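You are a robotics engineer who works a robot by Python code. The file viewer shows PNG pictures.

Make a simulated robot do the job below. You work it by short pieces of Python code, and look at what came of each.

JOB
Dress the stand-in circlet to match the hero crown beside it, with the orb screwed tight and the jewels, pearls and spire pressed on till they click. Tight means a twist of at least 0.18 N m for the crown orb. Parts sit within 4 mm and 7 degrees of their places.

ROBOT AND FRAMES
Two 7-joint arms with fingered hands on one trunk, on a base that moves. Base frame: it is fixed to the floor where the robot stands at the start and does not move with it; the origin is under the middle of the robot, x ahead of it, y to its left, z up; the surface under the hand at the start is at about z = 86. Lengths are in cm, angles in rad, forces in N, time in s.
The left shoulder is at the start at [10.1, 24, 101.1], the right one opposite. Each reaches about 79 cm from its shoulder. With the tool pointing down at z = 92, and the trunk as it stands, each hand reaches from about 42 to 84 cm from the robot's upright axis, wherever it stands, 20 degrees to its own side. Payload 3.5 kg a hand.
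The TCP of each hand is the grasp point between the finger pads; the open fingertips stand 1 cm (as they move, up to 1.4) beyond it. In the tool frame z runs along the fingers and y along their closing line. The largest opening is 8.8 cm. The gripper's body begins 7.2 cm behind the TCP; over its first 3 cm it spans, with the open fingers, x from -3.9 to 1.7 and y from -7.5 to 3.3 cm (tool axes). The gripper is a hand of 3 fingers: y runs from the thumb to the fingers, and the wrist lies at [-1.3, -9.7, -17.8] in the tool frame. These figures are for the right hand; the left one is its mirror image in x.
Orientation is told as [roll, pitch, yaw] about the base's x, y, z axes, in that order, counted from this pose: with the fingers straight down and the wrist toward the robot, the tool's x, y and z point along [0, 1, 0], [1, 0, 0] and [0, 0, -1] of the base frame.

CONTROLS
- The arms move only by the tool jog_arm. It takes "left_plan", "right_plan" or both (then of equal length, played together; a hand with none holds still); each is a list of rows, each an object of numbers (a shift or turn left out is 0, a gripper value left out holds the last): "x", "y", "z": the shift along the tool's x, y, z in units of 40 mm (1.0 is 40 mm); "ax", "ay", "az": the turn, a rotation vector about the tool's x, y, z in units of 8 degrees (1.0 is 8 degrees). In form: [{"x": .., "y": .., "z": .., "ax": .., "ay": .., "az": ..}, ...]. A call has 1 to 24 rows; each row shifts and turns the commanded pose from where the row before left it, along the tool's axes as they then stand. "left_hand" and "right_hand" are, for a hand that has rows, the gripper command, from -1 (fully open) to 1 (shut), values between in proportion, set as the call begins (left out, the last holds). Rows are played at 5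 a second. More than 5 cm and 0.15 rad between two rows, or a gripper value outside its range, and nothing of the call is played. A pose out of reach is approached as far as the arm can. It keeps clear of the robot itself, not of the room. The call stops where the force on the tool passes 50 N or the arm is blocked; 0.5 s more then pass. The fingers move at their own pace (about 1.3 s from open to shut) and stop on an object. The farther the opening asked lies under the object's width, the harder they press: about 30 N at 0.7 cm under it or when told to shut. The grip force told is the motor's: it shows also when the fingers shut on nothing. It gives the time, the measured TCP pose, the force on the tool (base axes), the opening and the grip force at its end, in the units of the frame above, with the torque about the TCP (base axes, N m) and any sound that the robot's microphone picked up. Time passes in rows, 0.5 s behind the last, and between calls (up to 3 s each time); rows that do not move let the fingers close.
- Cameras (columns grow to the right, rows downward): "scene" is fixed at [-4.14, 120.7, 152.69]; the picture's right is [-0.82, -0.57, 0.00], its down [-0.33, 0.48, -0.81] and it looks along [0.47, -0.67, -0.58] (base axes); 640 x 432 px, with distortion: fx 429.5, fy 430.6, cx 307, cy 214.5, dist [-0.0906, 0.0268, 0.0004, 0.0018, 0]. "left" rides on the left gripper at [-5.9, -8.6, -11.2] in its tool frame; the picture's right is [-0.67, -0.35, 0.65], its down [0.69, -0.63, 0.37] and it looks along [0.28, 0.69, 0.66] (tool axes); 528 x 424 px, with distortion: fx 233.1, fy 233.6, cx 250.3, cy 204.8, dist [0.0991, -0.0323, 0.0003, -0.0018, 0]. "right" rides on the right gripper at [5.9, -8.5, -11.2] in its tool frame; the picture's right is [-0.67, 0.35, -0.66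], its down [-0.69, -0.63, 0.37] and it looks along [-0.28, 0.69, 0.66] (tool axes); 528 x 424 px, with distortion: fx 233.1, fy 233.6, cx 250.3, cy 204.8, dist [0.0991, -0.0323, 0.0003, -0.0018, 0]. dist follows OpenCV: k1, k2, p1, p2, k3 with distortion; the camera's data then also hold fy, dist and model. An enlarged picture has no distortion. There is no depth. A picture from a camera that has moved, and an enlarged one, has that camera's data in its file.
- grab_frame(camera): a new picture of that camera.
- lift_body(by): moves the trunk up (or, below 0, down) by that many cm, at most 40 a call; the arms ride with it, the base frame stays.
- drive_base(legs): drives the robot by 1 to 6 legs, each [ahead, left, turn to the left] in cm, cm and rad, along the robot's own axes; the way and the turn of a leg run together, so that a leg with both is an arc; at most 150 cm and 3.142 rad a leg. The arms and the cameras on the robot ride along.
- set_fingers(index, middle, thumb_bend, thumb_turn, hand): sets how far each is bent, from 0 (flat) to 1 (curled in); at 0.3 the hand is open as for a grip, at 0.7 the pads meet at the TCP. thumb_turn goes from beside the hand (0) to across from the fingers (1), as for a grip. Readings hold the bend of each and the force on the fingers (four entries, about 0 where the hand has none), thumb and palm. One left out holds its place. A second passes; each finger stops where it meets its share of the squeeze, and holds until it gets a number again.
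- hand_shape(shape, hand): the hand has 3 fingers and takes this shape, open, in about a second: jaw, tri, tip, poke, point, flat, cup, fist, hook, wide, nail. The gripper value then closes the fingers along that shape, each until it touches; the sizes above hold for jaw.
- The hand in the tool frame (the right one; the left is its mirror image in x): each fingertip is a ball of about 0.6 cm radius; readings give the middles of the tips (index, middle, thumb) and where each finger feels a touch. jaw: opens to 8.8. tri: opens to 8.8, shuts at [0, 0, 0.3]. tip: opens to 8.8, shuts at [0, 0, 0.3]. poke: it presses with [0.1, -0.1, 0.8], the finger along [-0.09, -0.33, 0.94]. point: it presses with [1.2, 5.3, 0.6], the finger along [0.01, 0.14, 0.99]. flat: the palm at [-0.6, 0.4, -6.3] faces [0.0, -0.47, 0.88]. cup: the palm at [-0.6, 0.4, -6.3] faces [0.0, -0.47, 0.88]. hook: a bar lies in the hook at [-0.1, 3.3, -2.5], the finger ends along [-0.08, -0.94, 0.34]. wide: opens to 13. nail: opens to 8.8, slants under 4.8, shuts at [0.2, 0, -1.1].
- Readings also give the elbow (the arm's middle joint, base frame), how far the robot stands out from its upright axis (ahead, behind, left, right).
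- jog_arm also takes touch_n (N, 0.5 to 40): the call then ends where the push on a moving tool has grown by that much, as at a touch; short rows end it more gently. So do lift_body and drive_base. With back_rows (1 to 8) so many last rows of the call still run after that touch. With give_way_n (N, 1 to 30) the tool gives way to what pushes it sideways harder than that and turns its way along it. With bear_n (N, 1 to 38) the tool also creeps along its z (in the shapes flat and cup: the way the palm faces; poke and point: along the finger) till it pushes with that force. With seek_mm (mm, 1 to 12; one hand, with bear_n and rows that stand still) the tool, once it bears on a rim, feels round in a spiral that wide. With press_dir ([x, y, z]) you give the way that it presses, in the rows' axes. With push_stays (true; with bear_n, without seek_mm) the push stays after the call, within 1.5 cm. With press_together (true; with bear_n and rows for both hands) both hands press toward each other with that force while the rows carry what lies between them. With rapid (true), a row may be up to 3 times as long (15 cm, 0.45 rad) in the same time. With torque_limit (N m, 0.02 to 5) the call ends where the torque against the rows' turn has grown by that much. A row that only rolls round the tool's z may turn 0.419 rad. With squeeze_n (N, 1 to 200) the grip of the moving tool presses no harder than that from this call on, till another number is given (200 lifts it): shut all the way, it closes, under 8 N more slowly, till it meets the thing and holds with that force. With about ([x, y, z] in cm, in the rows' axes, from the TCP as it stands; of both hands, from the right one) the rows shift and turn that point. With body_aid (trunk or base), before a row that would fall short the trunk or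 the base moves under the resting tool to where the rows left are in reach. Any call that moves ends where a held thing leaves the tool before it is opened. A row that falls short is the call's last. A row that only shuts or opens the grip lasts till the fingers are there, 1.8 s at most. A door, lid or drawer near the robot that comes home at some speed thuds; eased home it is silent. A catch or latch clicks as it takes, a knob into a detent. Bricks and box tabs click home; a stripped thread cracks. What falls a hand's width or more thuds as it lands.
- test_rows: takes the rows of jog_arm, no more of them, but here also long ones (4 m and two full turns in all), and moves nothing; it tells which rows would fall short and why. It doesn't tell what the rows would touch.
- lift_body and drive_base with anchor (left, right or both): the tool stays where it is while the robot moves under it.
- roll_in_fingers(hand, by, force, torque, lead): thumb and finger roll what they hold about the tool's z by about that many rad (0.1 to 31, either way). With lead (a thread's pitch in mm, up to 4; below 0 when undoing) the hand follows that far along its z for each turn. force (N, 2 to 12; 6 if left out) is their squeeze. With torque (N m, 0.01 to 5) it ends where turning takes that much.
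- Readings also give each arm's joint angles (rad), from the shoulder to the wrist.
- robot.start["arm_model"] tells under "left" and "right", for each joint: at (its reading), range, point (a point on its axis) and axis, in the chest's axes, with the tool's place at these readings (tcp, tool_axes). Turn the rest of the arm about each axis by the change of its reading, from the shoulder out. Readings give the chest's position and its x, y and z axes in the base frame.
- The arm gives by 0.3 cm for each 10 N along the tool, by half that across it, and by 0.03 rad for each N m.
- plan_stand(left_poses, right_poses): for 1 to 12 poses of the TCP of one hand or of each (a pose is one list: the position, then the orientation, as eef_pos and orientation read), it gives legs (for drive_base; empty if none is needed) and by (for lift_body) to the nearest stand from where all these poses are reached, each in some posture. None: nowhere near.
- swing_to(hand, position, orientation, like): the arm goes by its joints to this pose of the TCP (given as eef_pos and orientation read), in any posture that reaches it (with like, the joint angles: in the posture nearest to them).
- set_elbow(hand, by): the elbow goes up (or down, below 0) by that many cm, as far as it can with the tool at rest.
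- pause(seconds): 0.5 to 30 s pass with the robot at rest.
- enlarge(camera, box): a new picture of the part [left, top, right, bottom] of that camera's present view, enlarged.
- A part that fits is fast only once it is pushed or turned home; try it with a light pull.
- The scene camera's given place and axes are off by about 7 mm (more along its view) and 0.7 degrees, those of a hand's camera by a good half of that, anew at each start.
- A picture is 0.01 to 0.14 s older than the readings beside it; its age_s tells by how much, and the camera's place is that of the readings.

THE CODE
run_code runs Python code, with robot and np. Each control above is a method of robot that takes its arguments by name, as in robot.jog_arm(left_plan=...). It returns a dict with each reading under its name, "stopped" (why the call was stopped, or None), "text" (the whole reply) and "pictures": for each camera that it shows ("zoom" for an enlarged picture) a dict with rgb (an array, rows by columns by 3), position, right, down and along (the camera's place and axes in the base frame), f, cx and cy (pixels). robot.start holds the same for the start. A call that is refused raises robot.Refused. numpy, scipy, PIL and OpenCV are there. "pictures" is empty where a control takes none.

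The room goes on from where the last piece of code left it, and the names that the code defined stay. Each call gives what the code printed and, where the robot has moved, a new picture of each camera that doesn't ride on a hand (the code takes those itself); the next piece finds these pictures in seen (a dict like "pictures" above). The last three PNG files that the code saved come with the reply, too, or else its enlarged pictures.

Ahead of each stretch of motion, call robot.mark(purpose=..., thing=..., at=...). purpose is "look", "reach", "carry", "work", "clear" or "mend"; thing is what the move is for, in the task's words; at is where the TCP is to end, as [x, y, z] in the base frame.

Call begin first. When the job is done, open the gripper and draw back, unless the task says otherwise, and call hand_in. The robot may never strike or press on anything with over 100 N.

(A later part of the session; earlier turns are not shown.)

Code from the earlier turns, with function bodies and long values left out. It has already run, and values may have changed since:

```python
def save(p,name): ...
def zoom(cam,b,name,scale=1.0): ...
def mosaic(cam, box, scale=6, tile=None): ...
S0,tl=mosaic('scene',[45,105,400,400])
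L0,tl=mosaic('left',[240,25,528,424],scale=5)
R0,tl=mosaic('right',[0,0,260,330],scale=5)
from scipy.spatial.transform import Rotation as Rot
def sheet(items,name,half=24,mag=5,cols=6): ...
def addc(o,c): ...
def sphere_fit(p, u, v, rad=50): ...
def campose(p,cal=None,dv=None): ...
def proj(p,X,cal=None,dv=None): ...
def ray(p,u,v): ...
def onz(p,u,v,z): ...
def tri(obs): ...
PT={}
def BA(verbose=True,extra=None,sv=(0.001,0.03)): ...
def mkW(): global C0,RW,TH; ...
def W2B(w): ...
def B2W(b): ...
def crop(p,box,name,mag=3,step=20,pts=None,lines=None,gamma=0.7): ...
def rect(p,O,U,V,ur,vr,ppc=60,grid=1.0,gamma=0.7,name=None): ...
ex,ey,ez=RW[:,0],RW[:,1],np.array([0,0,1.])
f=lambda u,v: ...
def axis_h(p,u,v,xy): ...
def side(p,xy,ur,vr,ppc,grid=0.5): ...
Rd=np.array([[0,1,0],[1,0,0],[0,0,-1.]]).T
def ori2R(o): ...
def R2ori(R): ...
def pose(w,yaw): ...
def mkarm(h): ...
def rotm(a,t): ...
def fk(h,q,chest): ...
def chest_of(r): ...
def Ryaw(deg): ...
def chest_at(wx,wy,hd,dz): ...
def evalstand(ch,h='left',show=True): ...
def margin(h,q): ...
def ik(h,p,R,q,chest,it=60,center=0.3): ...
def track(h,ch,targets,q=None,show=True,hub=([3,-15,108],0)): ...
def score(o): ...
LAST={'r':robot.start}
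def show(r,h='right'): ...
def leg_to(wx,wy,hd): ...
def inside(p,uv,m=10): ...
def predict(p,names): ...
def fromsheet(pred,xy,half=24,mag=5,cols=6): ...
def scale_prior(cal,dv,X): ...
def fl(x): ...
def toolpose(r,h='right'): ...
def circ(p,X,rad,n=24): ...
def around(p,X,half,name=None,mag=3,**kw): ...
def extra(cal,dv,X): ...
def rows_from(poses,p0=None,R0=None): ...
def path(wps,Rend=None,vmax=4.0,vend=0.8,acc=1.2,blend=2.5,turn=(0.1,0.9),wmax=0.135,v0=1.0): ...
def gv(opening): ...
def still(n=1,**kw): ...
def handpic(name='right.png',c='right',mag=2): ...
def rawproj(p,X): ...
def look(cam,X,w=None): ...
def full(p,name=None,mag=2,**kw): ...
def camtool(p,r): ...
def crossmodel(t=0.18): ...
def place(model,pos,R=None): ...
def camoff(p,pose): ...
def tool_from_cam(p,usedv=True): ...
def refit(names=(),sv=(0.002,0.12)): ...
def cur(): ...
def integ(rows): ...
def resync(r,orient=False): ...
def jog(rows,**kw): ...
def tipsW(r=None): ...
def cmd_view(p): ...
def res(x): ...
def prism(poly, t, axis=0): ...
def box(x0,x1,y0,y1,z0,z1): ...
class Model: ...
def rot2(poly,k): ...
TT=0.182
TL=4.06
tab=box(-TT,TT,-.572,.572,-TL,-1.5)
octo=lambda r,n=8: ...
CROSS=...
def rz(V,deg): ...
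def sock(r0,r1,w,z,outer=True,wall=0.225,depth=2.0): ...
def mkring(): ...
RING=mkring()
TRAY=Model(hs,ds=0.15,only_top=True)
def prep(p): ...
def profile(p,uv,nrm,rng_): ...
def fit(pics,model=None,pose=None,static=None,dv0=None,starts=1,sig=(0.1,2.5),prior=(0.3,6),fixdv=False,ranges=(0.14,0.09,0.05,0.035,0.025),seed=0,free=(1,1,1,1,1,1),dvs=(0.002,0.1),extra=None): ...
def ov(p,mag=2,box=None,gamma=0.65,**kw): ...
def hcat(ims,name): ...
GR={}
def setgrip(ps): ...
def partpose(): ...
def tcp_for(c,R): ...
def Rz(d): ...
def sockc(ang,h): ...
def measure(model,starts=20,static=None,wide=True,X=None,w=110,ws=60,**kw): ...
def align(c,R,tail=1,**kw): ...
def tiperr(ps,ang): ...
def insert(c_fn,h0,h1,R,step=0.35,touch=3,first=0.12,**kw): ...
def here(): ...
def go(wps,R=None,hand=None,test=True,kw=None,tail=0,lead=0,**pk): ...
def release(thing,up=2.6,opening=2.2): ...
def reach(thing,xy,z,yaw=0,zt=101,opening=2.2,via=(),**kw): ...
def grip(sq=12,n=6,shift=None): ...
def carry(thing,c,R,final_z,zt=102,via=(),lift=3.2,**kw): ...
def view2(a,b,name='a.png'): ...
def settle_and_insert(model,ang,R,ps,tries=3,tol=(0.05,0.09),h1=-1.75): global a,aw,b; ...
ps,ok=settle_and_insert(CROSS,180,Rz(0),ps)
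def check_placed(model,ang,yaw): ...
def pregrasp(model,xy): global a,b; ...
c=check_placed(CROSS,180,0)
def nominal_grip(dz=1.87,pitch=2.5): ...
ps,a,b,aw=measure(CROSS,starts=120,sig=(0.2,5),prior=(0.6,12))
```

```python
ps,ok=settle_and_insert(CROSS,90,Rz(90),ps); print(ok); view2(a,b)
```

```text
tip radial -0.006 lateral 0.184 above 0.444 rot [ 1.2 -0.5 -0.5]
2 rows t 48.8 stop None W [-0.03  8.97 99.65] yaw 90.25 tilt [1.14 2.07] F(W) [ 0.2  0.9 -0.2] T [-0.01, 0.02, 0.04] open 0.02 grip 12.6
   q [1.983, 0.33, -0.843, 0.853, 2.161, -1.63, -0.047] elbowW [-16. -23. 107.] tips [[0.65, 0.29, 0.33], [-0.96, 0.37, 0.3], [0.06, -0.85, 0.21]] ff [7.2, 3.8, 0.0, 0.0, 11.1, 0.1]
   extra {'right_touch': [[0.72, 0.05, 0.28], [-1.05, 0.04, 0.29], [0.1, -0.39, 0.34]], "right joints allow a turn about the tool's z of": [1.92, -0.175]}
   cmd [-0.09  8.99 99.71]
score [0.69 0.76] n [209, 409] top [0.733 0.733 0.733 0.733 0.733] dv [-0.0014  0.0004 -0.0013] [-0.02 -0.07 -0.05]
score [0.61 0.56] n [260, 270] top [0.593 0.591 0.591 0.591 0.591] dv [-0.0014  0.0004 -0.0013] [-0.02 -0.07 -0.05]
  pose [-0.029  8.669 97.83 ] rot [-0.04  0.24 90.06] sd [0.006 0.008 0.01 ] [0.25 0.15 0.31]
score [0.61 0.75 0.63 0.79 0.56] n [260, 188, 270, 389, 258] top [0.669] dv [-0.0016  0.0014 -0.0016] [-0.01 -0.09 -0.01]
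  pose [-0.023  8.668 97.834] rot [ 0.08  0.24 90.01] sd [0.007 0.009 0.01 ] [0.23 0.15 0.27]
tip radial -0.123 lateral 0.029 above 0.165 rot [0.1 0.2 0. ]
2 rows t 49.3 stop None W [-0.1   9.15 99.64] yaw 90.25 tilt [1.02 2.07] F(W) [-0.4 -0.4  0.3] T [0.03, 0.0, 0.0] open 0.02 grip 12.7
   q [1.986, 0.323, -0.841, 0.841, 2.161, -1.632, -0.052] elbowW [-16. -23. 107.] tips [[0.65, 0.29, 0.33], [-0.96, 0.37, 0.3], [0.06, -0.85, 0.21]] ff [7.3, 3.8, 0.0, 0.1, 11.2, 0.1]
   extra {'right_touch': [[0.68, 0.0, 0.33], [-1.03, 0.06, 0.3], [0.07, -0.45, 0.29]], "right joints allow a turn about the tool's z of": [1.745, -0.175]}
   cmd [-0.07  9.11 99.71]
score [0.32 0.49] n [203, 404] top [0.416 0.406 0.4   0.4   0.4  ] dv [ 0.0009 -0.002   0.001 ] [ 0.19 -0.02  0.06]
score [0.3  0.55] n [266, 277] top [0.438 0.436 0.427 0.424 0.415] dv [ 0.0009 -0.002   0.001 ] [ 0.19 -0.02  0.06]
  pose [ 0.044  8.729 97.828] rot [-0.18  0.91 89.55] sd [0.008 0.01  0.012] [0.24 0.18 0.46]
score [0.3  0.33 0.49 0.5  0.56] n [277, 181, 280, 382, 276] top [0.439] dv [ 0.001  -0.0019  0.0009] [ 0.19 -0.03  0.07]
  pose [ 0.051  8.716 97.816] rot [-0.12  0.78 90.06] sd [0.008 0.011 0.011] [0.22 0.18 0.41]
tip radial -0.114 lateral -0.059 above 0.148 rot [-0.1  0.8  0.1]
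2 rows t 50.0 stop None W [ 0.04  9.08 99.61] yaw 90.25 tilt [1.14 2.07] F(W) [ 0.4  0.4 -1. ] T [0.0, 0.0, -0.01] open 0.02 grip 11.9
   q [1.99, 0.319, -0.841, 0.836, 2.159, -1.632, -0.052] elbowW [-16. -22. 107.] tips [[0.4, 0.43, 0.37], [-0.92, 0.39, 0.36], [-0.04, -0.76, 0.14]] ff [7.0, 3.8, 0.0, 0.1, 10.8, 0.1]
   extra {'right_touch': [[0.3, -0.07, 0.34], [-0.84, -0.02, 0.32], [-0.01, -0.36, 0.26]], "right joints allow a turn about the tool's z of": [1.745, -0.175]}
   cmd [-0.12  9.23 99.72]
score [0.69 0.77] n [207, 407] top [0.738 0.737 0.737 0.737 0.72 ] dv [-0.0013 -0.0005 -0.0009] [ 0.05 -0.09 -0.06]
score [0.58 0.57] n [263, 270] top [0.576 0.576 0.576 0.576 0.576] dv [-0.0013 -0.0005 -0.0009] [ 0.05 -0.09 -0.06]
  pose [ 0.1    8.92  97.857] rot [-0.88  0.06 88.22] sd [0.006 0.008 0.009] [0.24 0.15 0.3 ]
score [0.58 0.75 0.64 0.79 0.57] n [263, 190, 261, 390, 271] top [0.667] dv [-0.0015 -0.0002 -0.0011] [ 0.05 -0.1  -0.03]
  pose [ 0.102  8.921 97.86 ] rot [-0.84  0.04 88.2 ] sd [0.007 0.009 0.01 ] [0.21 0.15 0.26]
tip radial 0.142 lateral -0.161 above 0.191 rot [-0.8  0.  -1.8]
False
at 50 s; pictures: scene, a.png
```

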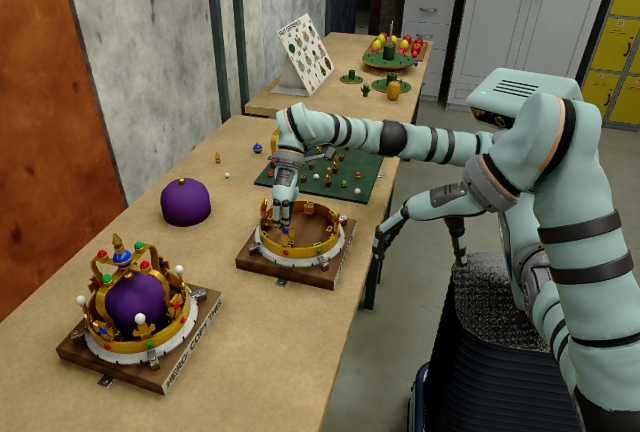

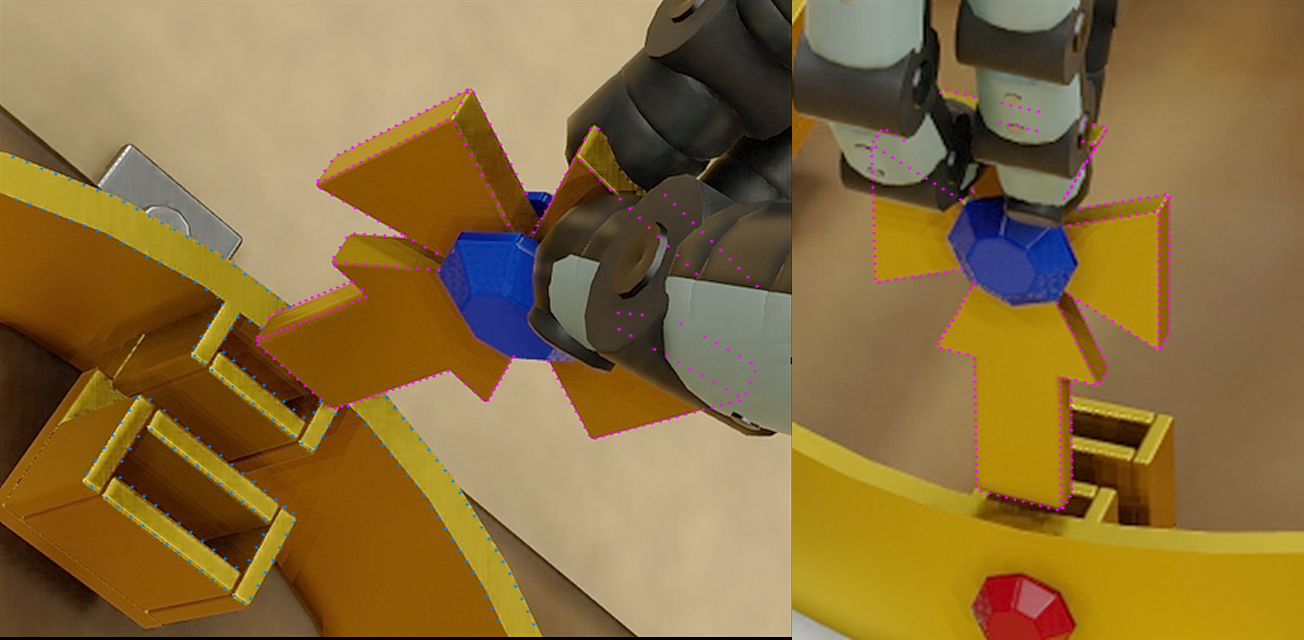

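```python
import io,contextlib
FS={}
_fit=fit
def qfit(*a_,**k_):
    s=io.StringIO()
    with contextlib.redirect_stdout(s): o=_fit(*a_,**k_)
    t=s.getvalue(); FS['t']=t; FS['s']=np.array([float(x) for x in t[t.find('[')+1:t.find(']')].split()]); return o
def measure(model,starts=30,static=None,X=None,w=110,ws=60,ps0=None,minscore=0.44,**kw):
    static=static or RING; ps0=ps0 or partpose(); X=W2B(ps0[0]+[0,0,-1.8]) if X is None else X
    a=cmd_view(look('right',X,w)); b=look('scene',X,ws); aw=cmd_view(look('right',X,300))
    _,dv=qfit([aw],static=static,starts=12,ranges=(0.3,0.2,0.12,0.07,0.04))
    _,dv=qfit([a,aw],static=static,dv0=dv,starts=25,sig=(0.08,0))
    ps,dv=qfit([a,b],model,ps0,static=static,dv0=dv,fixdv=True,starts=starts,**kw)
    if FS['s'].min()<minscore: ps,dv=qfit([a,b],model,ps0,static=static,dv0=dv,fixdv=True,starts=300,**{**kw,'sig':(0.25,7),'prior':(0.8,15)})
    ps,dv=qfit([a,aw,b],model,ps,static=static,dv0=dv,starts=1,ranges=(0.04,0.03),**kw)
    print(FS['t'].strip()); FS['ok']=FS['s'].min()>minscore-0.04
    return ps,a,b,aw
def show(r,h='right'):
    LAST['r']=r
    p=np.array(r[h+'_eef_pos']); R=ori2R(r[h+'_orientation'])
    yaw=np.degrees(np.arctan2(R[1,1],R[0,1])-TH)
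    print('t',r['t'],'stop',r['stopped'],'W',np.round(B2W(p),2),'yaw %.1f'%yaw,'F',np.round(RW.T@np.array(r.get(h+'_mean force',r[h+'_ft_force'])),1),'open',r[h+'_opening'],'grip',r[h+'_gripper_force'],'tips',r[h+'_fingertips'],'ff',[r[h+'_finger forces'][i] for i in (0,1,4)])
    known=set(robot.start.keys())|{'left_mean force','right_mean force','right_touch',"right joints allow a turn about the tool's z of"}
    ex_={k:v for k,v in r.items() if k not in known}
    if ex_: print('   extra',ex_)
    return r
def settle_and_insert(model,ang,R,ps,tries=2,tol=(0.06,0.1),h1=-1.75):
    global a,b,aw
    for k in range(tries+1):
        if not FS['ok']: print('poor fit'); return ps,False
        e,rot=tiperr(ps,ang); setgrip(ps)
        Rk=ps[1] if np.abs(rot[:2]).max()<1.3 and abs(rot[2])<1.5 else R
        cf=lambda h:sockc(ang,h)-[0,0,TL]+Rk@[0,0,TL]
        if abs(e[0])<tol[0] and abs(e[1])<tol[1] and np.abs(rot).max()<2.0 and e[2]<0.3:
            r=insert(cf,min(e[2],0.16),h1,Rk)
            ps,a,b,aw=measure(model,starts=40,sig=(0.25,2.5),prior=(1,6)); tiperr(ps,ang); return ps,True
        if k==tries: break
        r=align(cf(0.16),Rk)
        ps,a,b,aw=measure(model)
    return ps,False
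FS['ok']=True
ps,ok=settle_and_insert(CROSS,90,Rz(90),ps); print(ok); view2(a,b)
```

```text
tip radial 0.142 lateral -0.161 above 0.191 rot [-0.8  0.  -1.8]
2 rows t 50.5 stop None W [-0.17  8.91 99.66] yaw 92.3 F [-0.1 -0.4 -0.8] open 0.02 grip 12.0 tips [[0.37, 0.32, 0.28], [-0.83, 0.32, 0.28], [0.0, -0.68, 0.23]] ff [7.0, 3.5, 10.5]
   cmd [-0.21  9.07 99.69]
score [0.59 0.74 0.67 0.79 0.59] n [282, 187, 272, 387, 266] top [0.682] dv [-0.0017 -0.0001 -0.0009] [ 0.   -0.09 -0.08]
  pose [-0.008  8.804 97.796] rot [-0.58  1.24 85.7 ] sd [0.007 0.009 0.01 ] [0.22 0.14 0.27]
tip radial -0.062 lateral -0.027 above 0.128 rot [-0.6  1.2 -4.3]
3 rows t 51.5 stop None W [-0.34  8.97 99.64] yaw 96.4 F [ 0.3  1.6 -0.1] open 0.02 grip 12.0 tips [[0.37, 0.32, 0.28], [-0.83, 0.32, 0.28], [0.0, -0.68, 0.23]] ff [7.0, 3.9, 10.8]
   cmd [-0.2   8.99 99.73]
score [0.63 0.75 0.66 0.78 0.57] n [270, 189, 279, 389, 270] top [0.679] dv [-0.0021 -0.0005 -0.0002] [-0.03 -0.15 -0.1 ]
  pose [-0.008  8.709 97.857] rot [-1.09  0.07 89.98] sd [0.007 0.009 0.009] [0.21 0.14 0.27]
tip radial -0.072 lateral -0.069 above 0.189 rot [-1.1  0.1 -0. ]
False
at 51 s; pictures: scene, a.png
```

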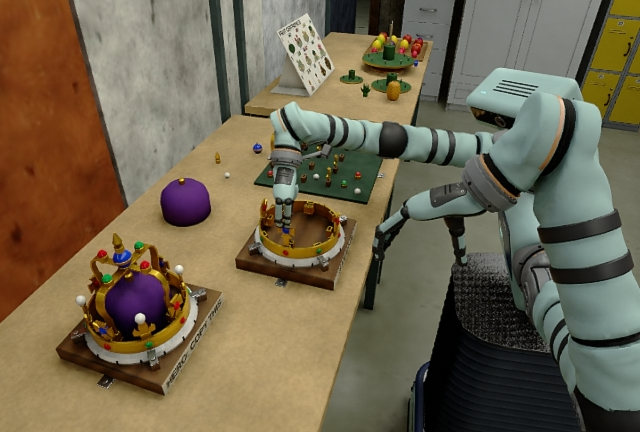

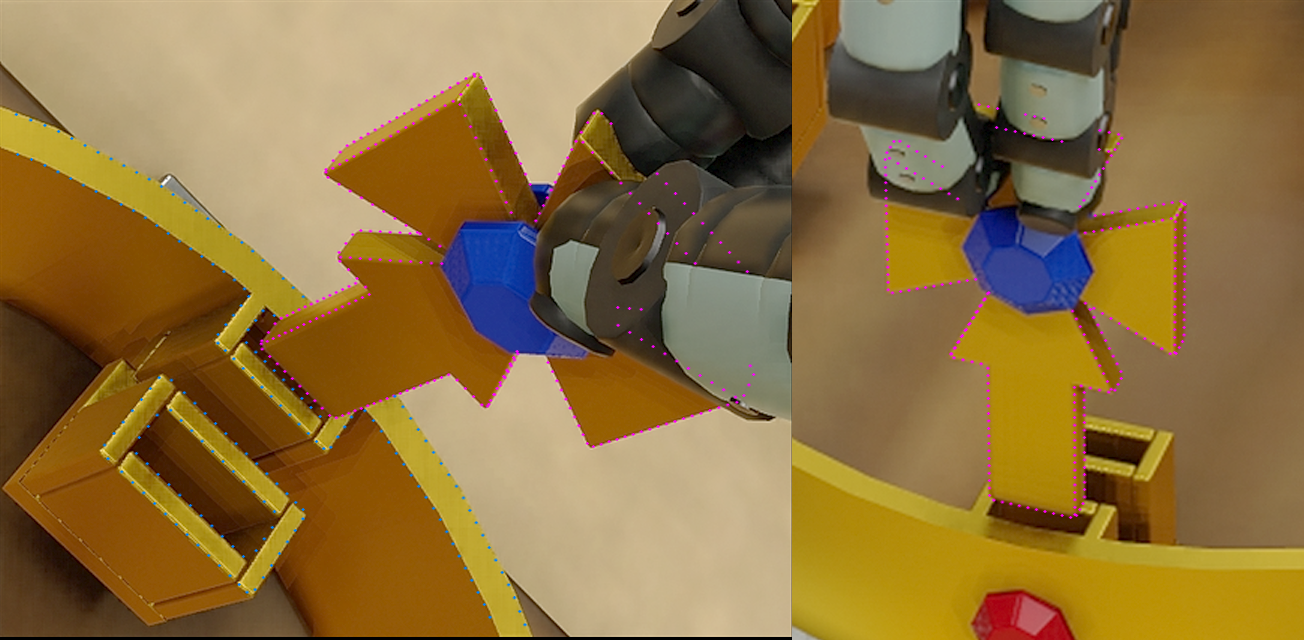

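```python
RS=8.785
ps,ok=settle_and_insert(CROSS,90,Rz(90),ps,tol=(0.1,0.12)); print(ok); view2(a,b)
```

```text
tip radial -0.082 lateral -0.069 above 0.189 rot [-1.1  0.1 -0. ]
8 rows t 53.4 stop None W [-0.28  9.05 97.84] yaw 96.4 F [-0.6  0.9 -0.1] open 0.02 grip 12.0 tips [[0.37, 0.32, 0.28], [-1.03, 0.37, 0.33], [-0.04, -0.77, 0.22]] ff [6.8, 4.0, 10.9]
   cmd [-0.27  9.07 97.79]
score [0.57 0.73 0.6  0.77 0.55] n [231, 193, 243, 381, 214] top [0.651] dv [-0.0014 -0.0011 -0.0002] [ 0.01 -0.11 -0.01]
  pose [ 0.018  8.827 95.958] rot [-0.5   0.58 91.44] sd [0.007 0.008 0.009] [0.33 0.19 0.28]
tip radial 0.002 lateral -0.055 above -1.710 rot [-0.5  0.6  1.4]
True
at 53 s; pictures: scene, a.png
```

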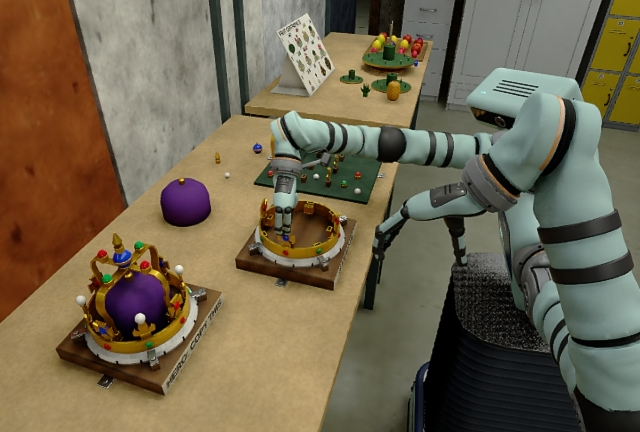

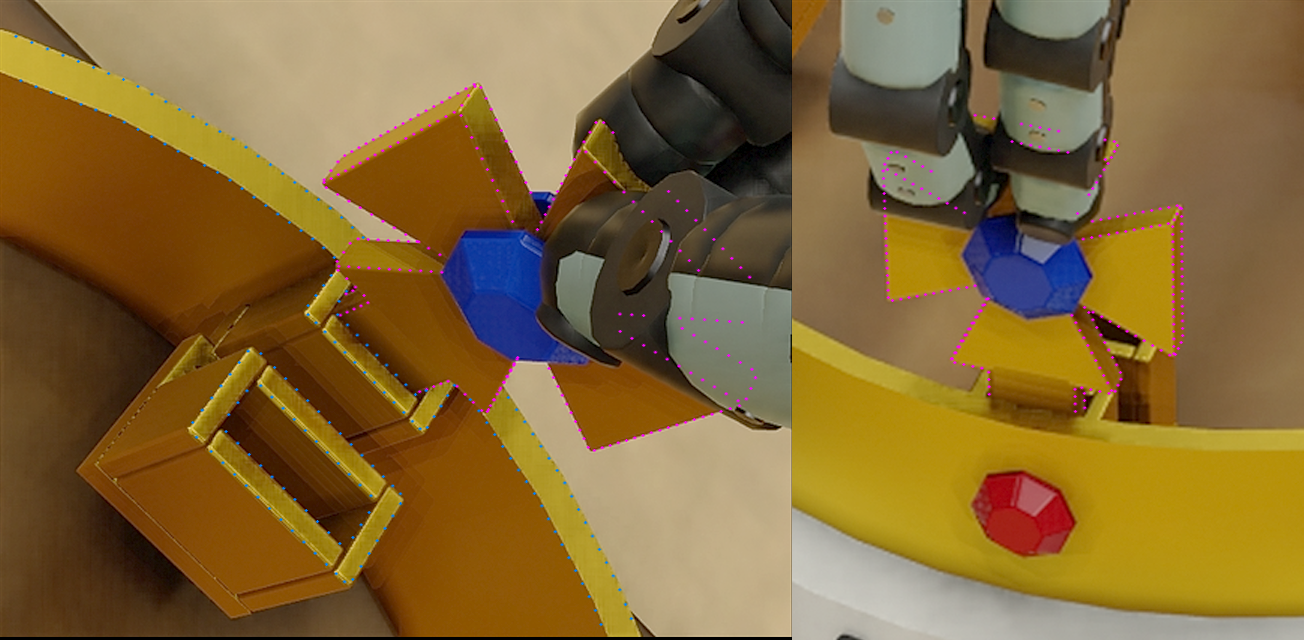

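```python
r=release('blue cross')
r=reach('second blue cross',(0.48+0.15,-52+0.27),93.03)
d=pregrasp(CROSS,(0.48,-52)); c=check_placed(CROSS,90,90)
hcat([ov(a,1.1),ov(b,1.2,[170,0,490,400]),ov(c,1.1,[170,0,490,430])],'a.png')
```

```text
4 rows t 55.6 stop None W [ -0.21   9.02 100.48] yaw 96.4 F [ 0.4 -0.2  0.4] open 2.13 grip 0.1 tips [[0.48, 1.72, 0.42], [-0.89, 1.75, 0.3], [0.01, -1.82, 0.21]] ff [0.0, 0.0, 0.0]
   cmd [ -0.27   9.07 100.39]
21 rows t 60.9 stop None W [  0.54 -51.69  92.71] yaw -0.0 F [ 0.2 -0.3 -0.7] open 2.1 grip 0.0 tips [[0.48, 1.72, 0.42], [-0.89, 1.75, 0.3], [0.01, -1.82, 0.21]] ff [0.0, 0.0, 0.0]
   cmd [  0.63 -51.73  93.03]
score [0.48] n [65] top [0.472 0.472 0.472 0.472 0.459] dv [-0.0003  0.0007 -0.0004] [-0.1  -0.03 -0.05]
score [0.6  0.61 0.65] n [185, 40, 217] top [0.621 0.621 0.621 0.621 0.393] dv [-0.      0.0003 -0.0004] [-0.07 -0.06 -0.15]
  pose [  0.466 -52.004  91.153] rot [ 0.14  0.12 -0.07] sd [0.009 0.024 0.019] [0.41 0.28 0.31]
tool fit [  0.56 -51.76  92.8 ] tool - part [0.09 0.24 1.65]
score [0.64] n [256] top [0.64 0.64 0.64 0.64 0.64] dv [0. 0. 0.] [0. 0. 0.]
  pose [ 0.038  8.804 95.915] rot [-0.08  0.33 93.44] sd [0.023 0.058 0.05 ] [0.47 0.31 0.61]
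at 61 s; pictures: scene, a.png
```

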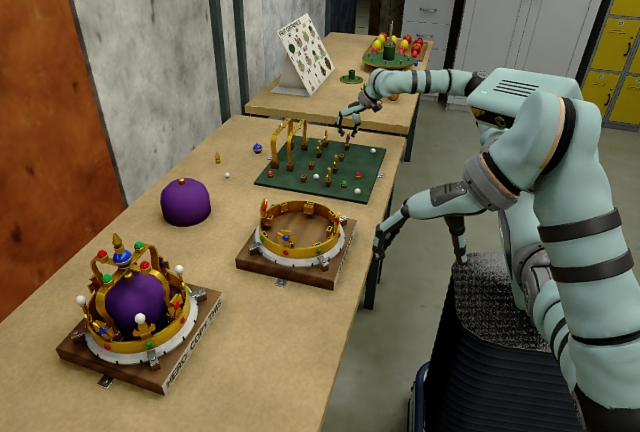

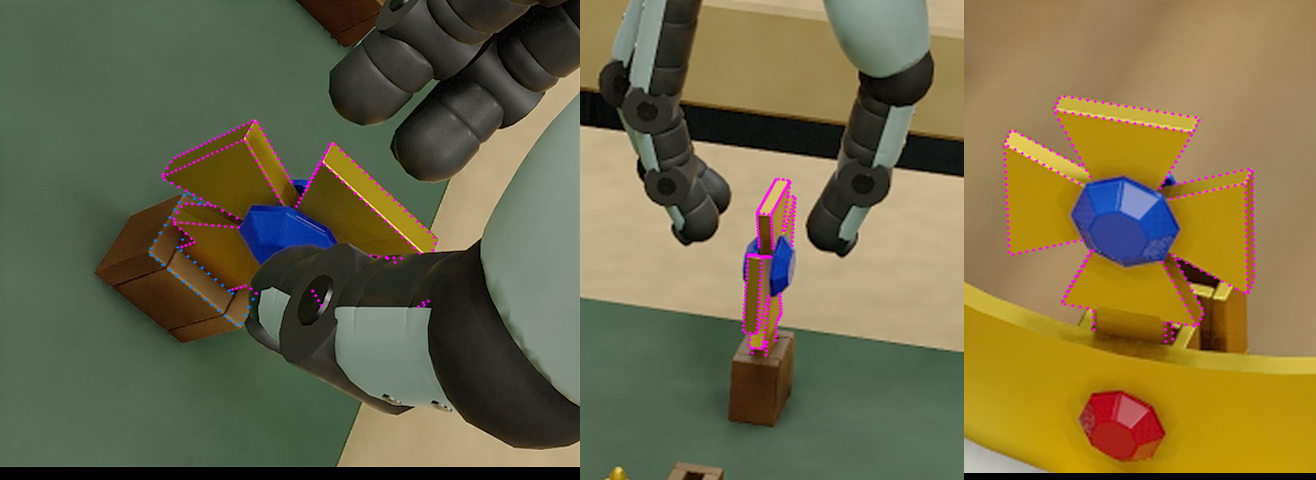

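```python
r=grip(sq=8,shift=np.array([0.12,0.13,1.83])-d)
nominal_grip()
r=carry('second blue cross',sockc(270,0.35),Rz(90),97.8,zt=102.0)
ps,a,b,aw=measure(CROSS,starts=120,sig=(0.2,5),prior=(0.6,12)); tiperr(ps,270); view2(a,b)
```

```text
6 rows t 62.6 stop None W [  0.57 -51.92  92.89] yaw -0.0 F [-0.2  0.1  0.3] open 0.01 grip 8.3 tips [[0.48, 0.49, 0.43], [-0.95, 0.61, 0.3], [-0.04, -0.71, 0.18]] ff [5.5, 1.7, 7.3]
   cmd [  0.66 -51.84  93.21]
21 rows t 68.0 stop None W [-0.29 -8.67 99.86] yaw 90.0 F [ 0.6 -0.9 -0.1] open 0.01 grip 7.7 tips [[0.44, 0.45, 0.35], [-0.95, 0.61, 0.3], [-0.04, -0.71, 0.18]] ff [5.7, 2.4, 8.0]
   cmd [-0.15 -8.63 99.9 ]
score [0.56 0.7  0.59 0.68 0.61] n [255, 232, 258, 723, 269] top [0.634] dv [0.0018 0.0004 0.0002] [-0.02 -0.05 -0.05]
  pose [-0.086 -8.757 97.957] rot [-0.12  2.39 95.59] sd [0.007 0.011 0.01 ] [0.23 0.15 0.35]
tip radial 0.140 lateral -0.061 above 0.292 rot [-0.1  2.4  5.6]
at 68 s; pictures: scene, a.png
```

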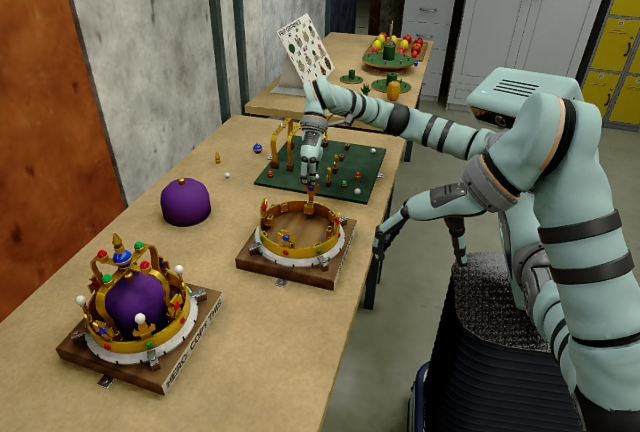

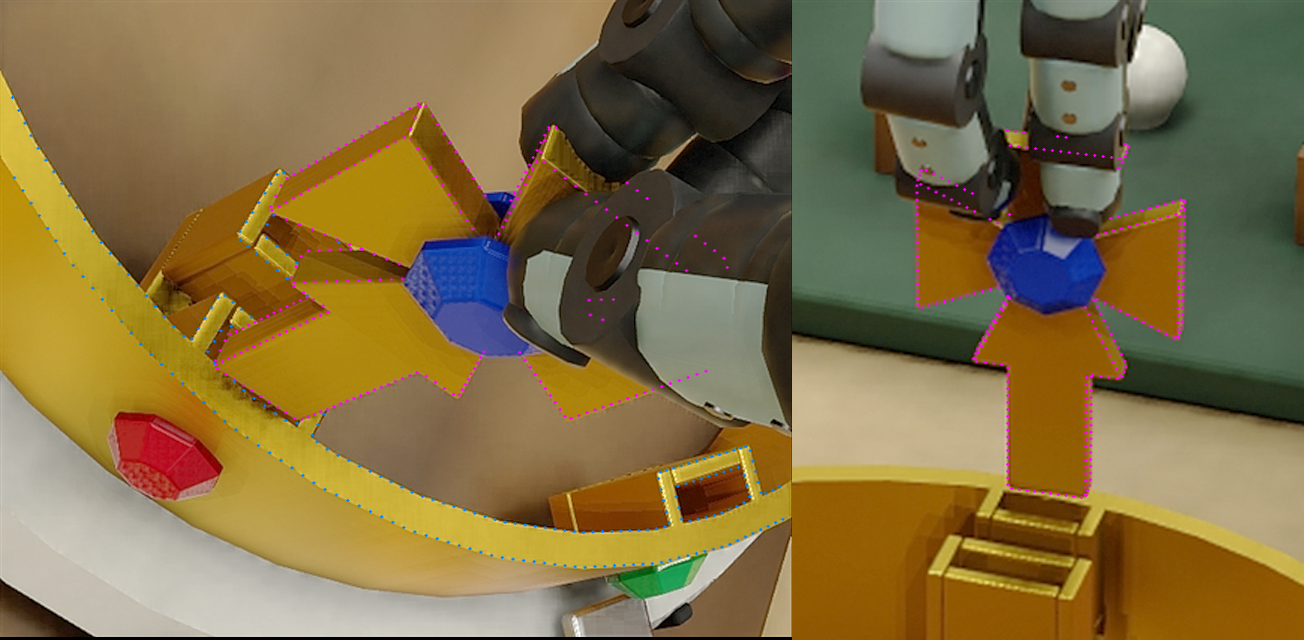

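```python
ps,ok=settle_and_insert(CROSS,270,Rz(90),ps,tol=(0.1,0.12)); print(ok); view2(a,b)
```

```text
tip radial 0.140 lateral -0.061 above 0.292 rot [-0.1  2.4  5.6]
3 rows t 69.0 stop None W [-0.08 -8.71 99.83] yaw 84.2 F [ 0.   0.4 -0.9] open 0.01 grip 8.2 tips [[0.44, 0.45, 0.35], [-0.95, 0.61, 0.3], [-0.04, -0.71, 0.18]] ff [5.6, 2.4, 8.0]
   cmd [-0.05 -8.73 99.77]
score [0.55 0.67 0.63 0.7  0.59] n [250, 234, 247, 680, 270] top [0.634] dv [ 0.0021 -0.     -0.001 ] [ 0.01 -0.05 -0.06]
  pose [ 0.028 -8.756 97.879] rot [-0.2   0.28 90.74] sd [0.007 0.011 0.01 ] [0.23 0.15 0.35]
tip radial -0.010 lateral 0.043 above 0.211 rot [-0.2  0.3  0.7]
8 rows t 71.6 stop stopped in row 8 (right hand): the force on the tool changed by as much as was asked; the commanded pose now lies on the row's line, as far along as the tool got W [-0.07 -8.79 97.79] yaw 84.2 F [0.6 0.3 0.1] open 0.01 grip 8.2 tips [[0.44, 0.45, 0.35], [-0.95, 0.61, 0.3], [-0.03, -0.69, 0.29]] ff [5.7, 2.2, 8.0]
   extra {'stopped in row 8 (right hand)': "the force on the tool changed by as much as was asked; the commanded pose now lies on the row's line, as far along as the tool got"}
   resync; planned [-0.09 -8.74 97.81] now [-0.11 -8.69 97.78]
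score [0.5  0.61 0.55 0.64 0.61] n [215, 156, 209, 516, 213] top [0.589] dv [ 0.0011 -0.0003 -0.0005] [-0.   -0.15  0.02]
  pose [-0.065 -8.812 95.932] rot [-0.48 -1.06 89.22] sd [0.007 0.01  0.009] [0.36 0.21 0.35]
tip radial -0.048 lateral -0.030 above -1.736 rot [-0.5 -1.1 -0.8]
True
at 72 s; pictures: scene, a.png
```

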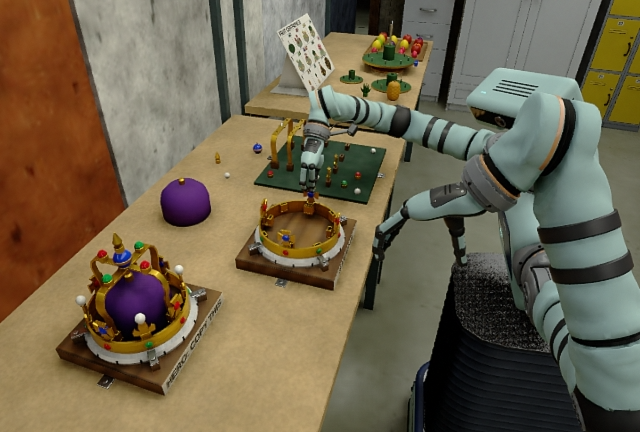

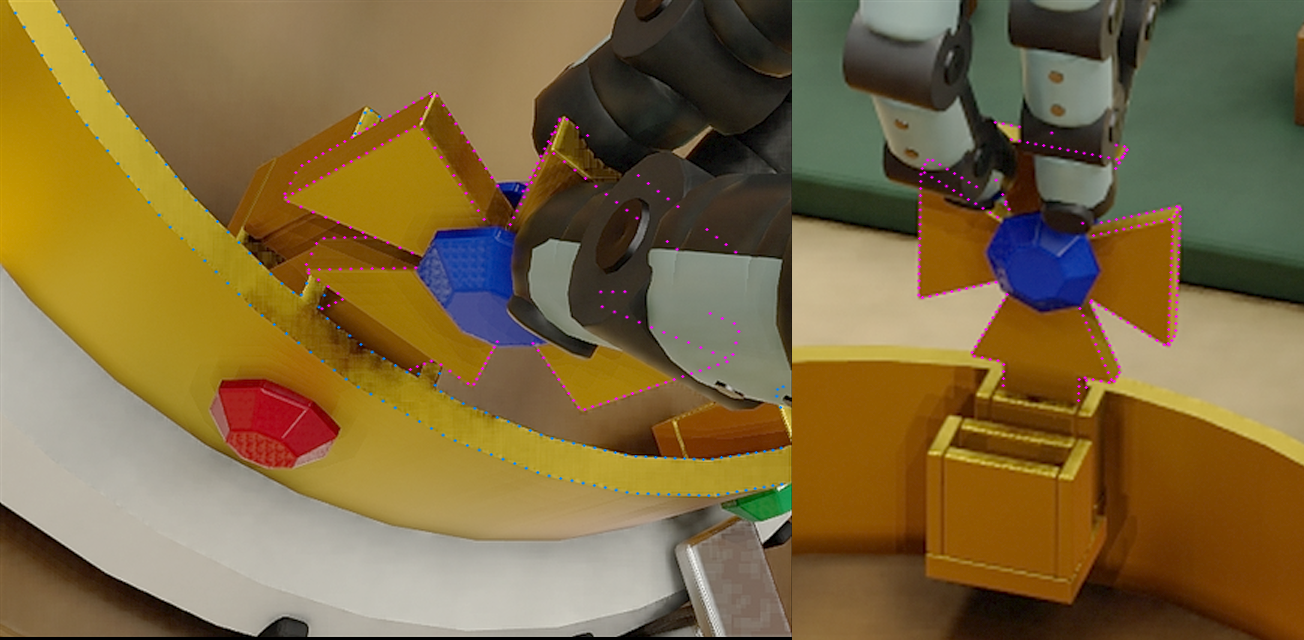

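```python
ims=[rect(p,W2B([x,y,91.13]),-ey,ez,(-2.4,2.4),(-2.4,2.4),ppc=110,grid=0.25) for p,x,y in [(R0,0.48-TT,-36),(L0,7.96-TT,-44)]]
hc=B2W(PT['h_pNL']); nrm_=(-ex+ey)/2**.5
ims.append(rect(S0,W2B([hc[0],hc[1],95.93])+TT*nrm_,(-ex-ey)/2**.5,ez,(-2.4,2.4),(-2.4,2.4),ppc=110,grid=0.25))
hcat(ims,'a.png')
```

```text
at 72 s; pictures: a.png
```

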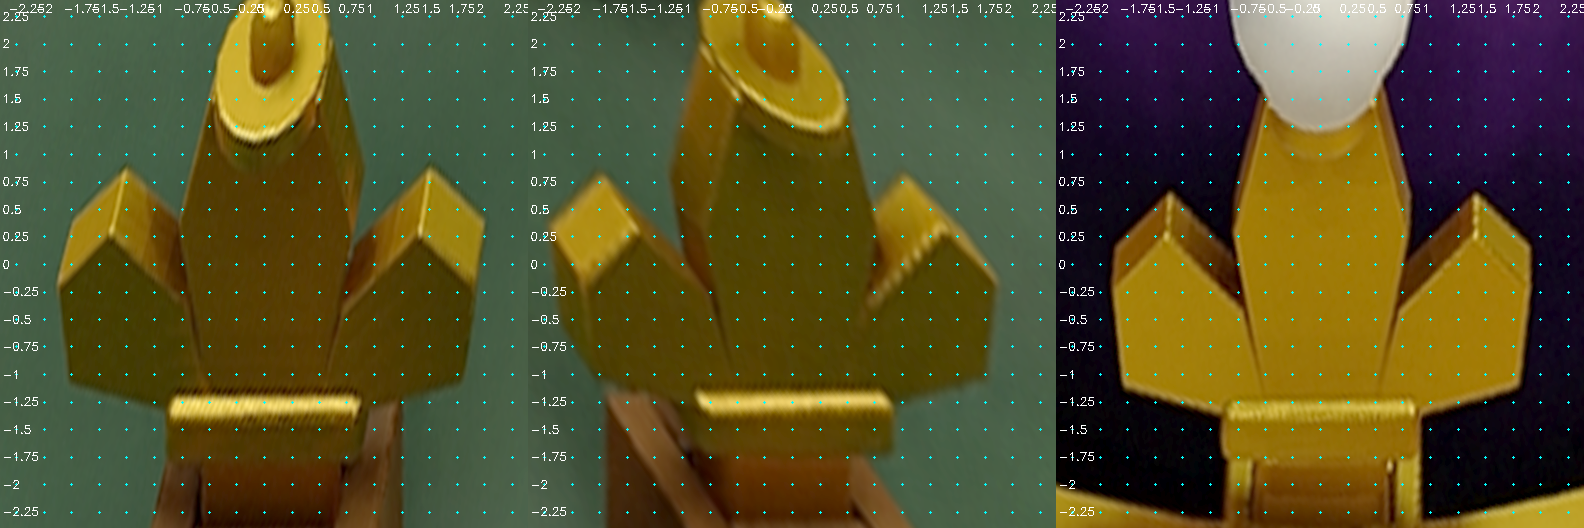

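```python
def cyl(r,z0,z1,n=16,r1=None):
    r1=r if r1 is None else r1
    return np.array([[rr*np.cos(t),rr*np.sin(t),z] for rr,z in ((r,z0),(r1,z1)) for t in np.arange(n)*2*np.pi/n])
sp=[(0.72,-0.42),(1.4,0.28),(1.89,-0.2),(1.79,-1.07),(0.85,-1.3),(0.5,-1.3)]
FLEUR=Model([prism([(-.5,-1.2),(-.77,.25),(-.5,1.45),(.5,1.45),(.77,.25),(.5,-1.2)],TT),prism(sp,TT),prism([(-u,z) for u,z in sp],TT),box(-.26,.26,-.88,.88,-1.65,-1.18),tab,cyl(0.5,1.35,1.55)],occl=[cyl(0.2,1.5,2.1,r1=0.1)])
r=release('second blue cross')
r=reach('fleur',(0.48+0.17,-28+0.25),91.0,zt=100.4)
d=pregrasp(FLEUR,(0.48,-28)); c=check_placed(CROSS,270,90)
hcat([ov(a,1.3),ov(b,1.4,[170,0,490,400]),ov(c,1.1,[170,0,490,430])],'a.png')
```

```text
4 rows t 73.9 stop None W [ -0.04  -8.66 100.49] yaw 84.2 F [-0.5 -0.5  0.4] open 2.4 grip 0.1 tips [[0.51, 1.74, 0.27], [-0.94, 1.73, 0.3], [0.05, -1.73, 0.14]] ff [0.0, 0.0, 0.0]
   cmd [ -0.11  -8.69 100.38]
15 rows t 77.3 stop None W [  0.54 -28.02  91.08] yaw -0.3 F [-0.1 -0.6  0.1] open 2.4 grip 0.0 tips [[0.52, 1.58, 0.31], [-0.94, 1.73, 0.3], [0.05, -1.73, 0.14]] ff [0.0, 0.1, 0.1]
   cmd [  0.65 -27.75  91.  ]
score [0.36] n [75] top [0.359 0.359 0.319 0.314 0.281] dv [ 0.0007 -0.0004  0.0007] [0.1  0.12 0.02]
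score [0.51 0.43 0.62] n [272, 47, 251] top [0.529 0.418 0.417 0.391 0.323] dv [-0.0006 -0.0004 -0.0006] [-0.01 -0.15  0.04]
  pose [  0.475 -27.992  91.14 ] rot [0.19 0.64 0.06] sd [0.01  0.027 0.02 ] [0.42 0.31 0.32]
tool fit [  0.59 -27.98  91.06] tool - part [ 0.11  0.02 -0.08]
score [0.71] n [258] top [0.713 0.713 0.713 0.713 0.713] dv [0. 0. 0.] [0. 0. 0.]
  pose [-0.039 -8.78  95.91 ] rot [-0.16  0.28 89.66] sd [0.02  0.064 0.043] [0.51 0.26 0.6 ]
at 77 s; pictures: scene, a.png
```

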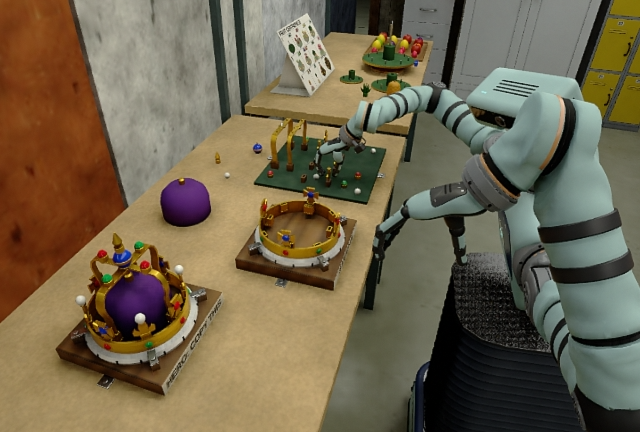

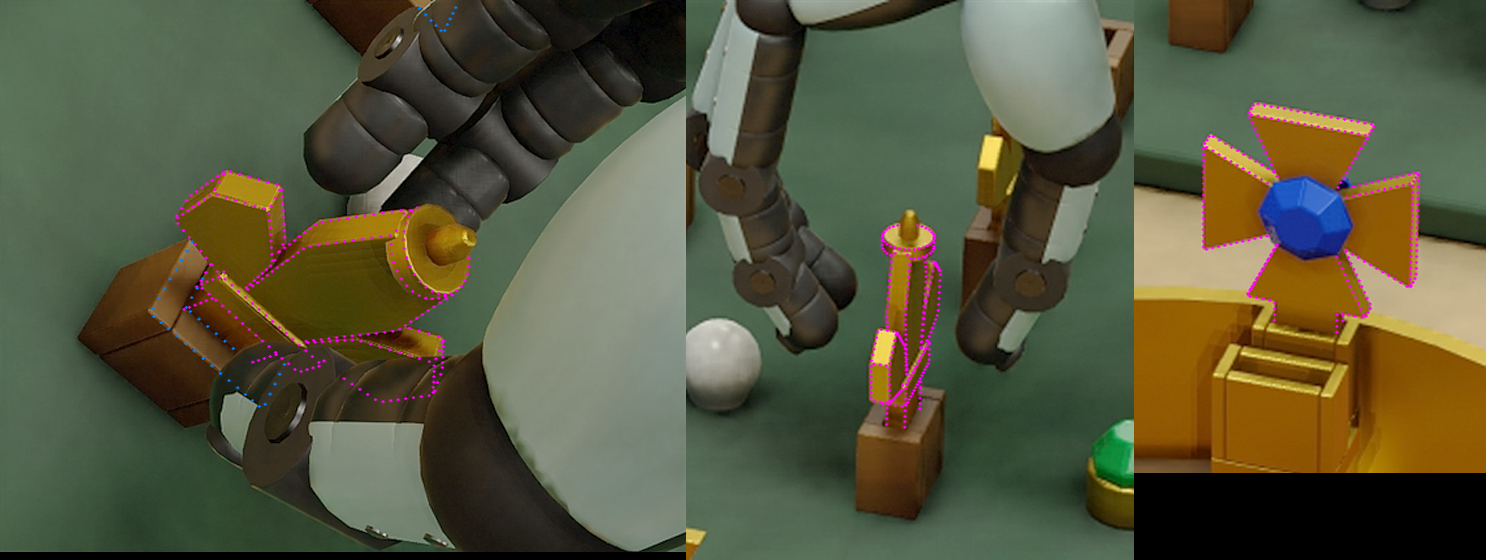

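```python
DF=np.array([0.1,0.18,-0.25])
r=grip(sq=8,shift=DF-d)
nominal_grip(dz=-0.25,pitch=2.0); GR['p'][:2]=[-0.18,-0.12]
r=carry('fleur',sockc(225,0.4),Rz(45),95.7,zt=100.5)
ps,a,b,aw=measure(FLEUR,starts=120,sig=(0.2,5),prior=(0.6,12)); tiperr(ps,225); view2(a,b)
```

```text
6 rows t 79.5 stop None W [  0.57 -27.72  90.9 ] yaw -0.2 F [ 0.6 -0.1  0.1] open 0.29 grip 7.3 tips [[0.49, 0.42, 0.2], [-0.88, 0.41, 0.42], [-0.05, -0.74, 0.2]] ff [3.1, 3.9, 5.9]
   cmd [  0.64 -27.59  90.83]
14 rows t 83.1 stop None W [-6.4  -6.14 97.99] yaw 44.9 F [ 0.4  0.3 -0.1] open 0.12 grip 8.1 tips [[0.5, 0.38, 0.37], [-0.86, 0.32, 0.44], [-0.05, -0.74, 0.2]] ff [3.6, 2.8, 6.3]
   cmd [-6.25 -5.99 97.82]
score [0.44 0.53 0.52 0.59 0.63] n [287, 195, 315, 536, 203] top [0.543] dv [-0.0008  0.0004 -0.0002] [-0.08 -0.12 -0.01]
  pose [-6.365 -6.422 98.174] rot [-0.55  3.65 38.34] sd [0.01  0.013 0.013] [0.19 0.21 0.47]
tip radial 0.518 lateral 0.050 above 0.513 rot [-0.6  3.6 -6.7]
at 83 s; pictures: scene, a.png
```

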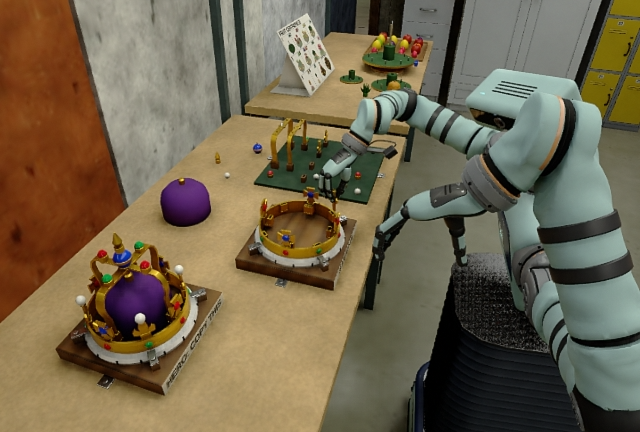

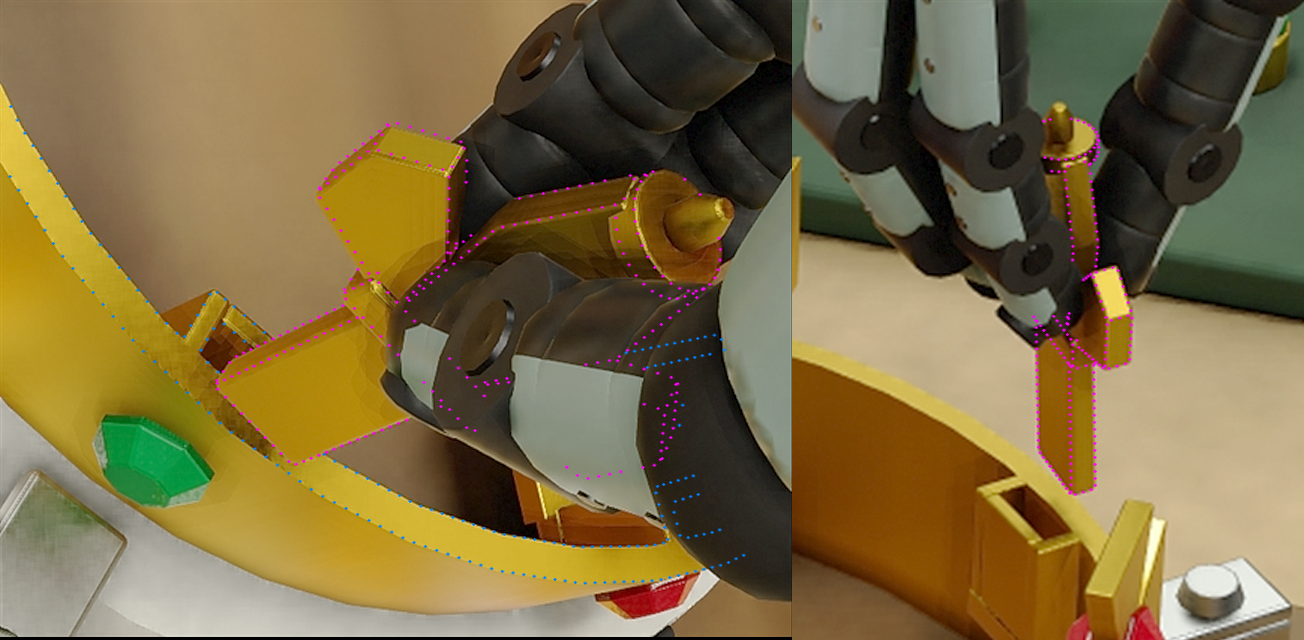

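```python
ps,ok=settle_and_insert(FLEUR,225,Rz(45),ps,tol=(0.1,0.12)); print(ok); view2(a,b)
```

```text
tip radial 0.518 lateral 0.050 above 0.513 rot [-0.6  3.6 -6.7]
4 rows t 84.1 stop None W [-6.14 -5.92 97.75] yaw 51.5 F [ 0.1 -0.1  0. ] open 0.12 grip 7.8 tips [[0.5, 0.38, 0.37], [-0.86, 0.32, 0.44], [-0.05, -0.74, 0.2]] ff [3.5, 2.8, 6.3]
   cmd [-6.13 -5.76 97.5 ]
score [0.45 0.55 0.52 0.61 0.59] n [298, 233, 314, 685, 226] top [0.549] dv [-0.0001 -0.0019 -0.0022] [ 0.01 -0.18  0.08]
  pose [-6.062 -6.249 97.94 ] rot [-0.3   0.07 45.11] sd [0.009 0.012 0.012] [0.2  0.19 0.46]
tip radial -0.075 lateral 0.154 above 0.271 rot [-0.3  0.1  0.1]
2 rows t 84.6 stop None W [-6.31 -5.88 97.54] yaw 51.4 F [-0.3  0.7 -0.9] open 0.12 grip 7.9 tips [[0.5, 0.38, 0.37], [-0.86, 0.32, 0.44], [-0.05, -0.74, 0.2]] ff [3.5, 2.8, 6.2]
   cmd [-6.29 -5.7  97.39]
score [0.45 0.55 0.53 0.6  0.61] n [296, 240, 307, 673, 212] top [0.553] dv [-0.0001 -0.0006 -0.0008] [ 0.01 -0.22  0.09]
  pose [-6.207 -6.183 97.828] rot [-0.15  0.13 45.21] sd [0.009 0.012 0.012] [0.19 0.19 0.46]
tip radial -0.015 lateral -0.006 above 0.160 rot [-0.2  0.1  0.2]
8 rows t 86.6 stop None W [-6.35 -5.73 95.75] yaw 51.4 F [0.3 0.6 2. ] open 0.12 grip 7.4 tips [[0.5, 0.38, 0.37], [-0.86, 0.32, 0.44], [-0.05, -0.74, 0.2]] ff [3.7, 3.0, 6.5]
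   cmd [-6.3  -5.71 95.48]
score [0.43 0.55 0.49 0.53 0.54] n [248, 149, 260, 593, 175] top [0.509] dv [ 0.0004 -0.0008 -0.0017] [ 0.04 -0.14  0.05]
  pose [-6.243 -6.107 95.958] rot [-1.29  1.27 45.59] sd [0.01  0.013 0.014] [0.35 0.35 0.53]
tip radial 0.037 lateral -0.004 above -1.709 rot [-1.3  1.3  0.6]
True
at 87 s; pictures: scene, a.png
```

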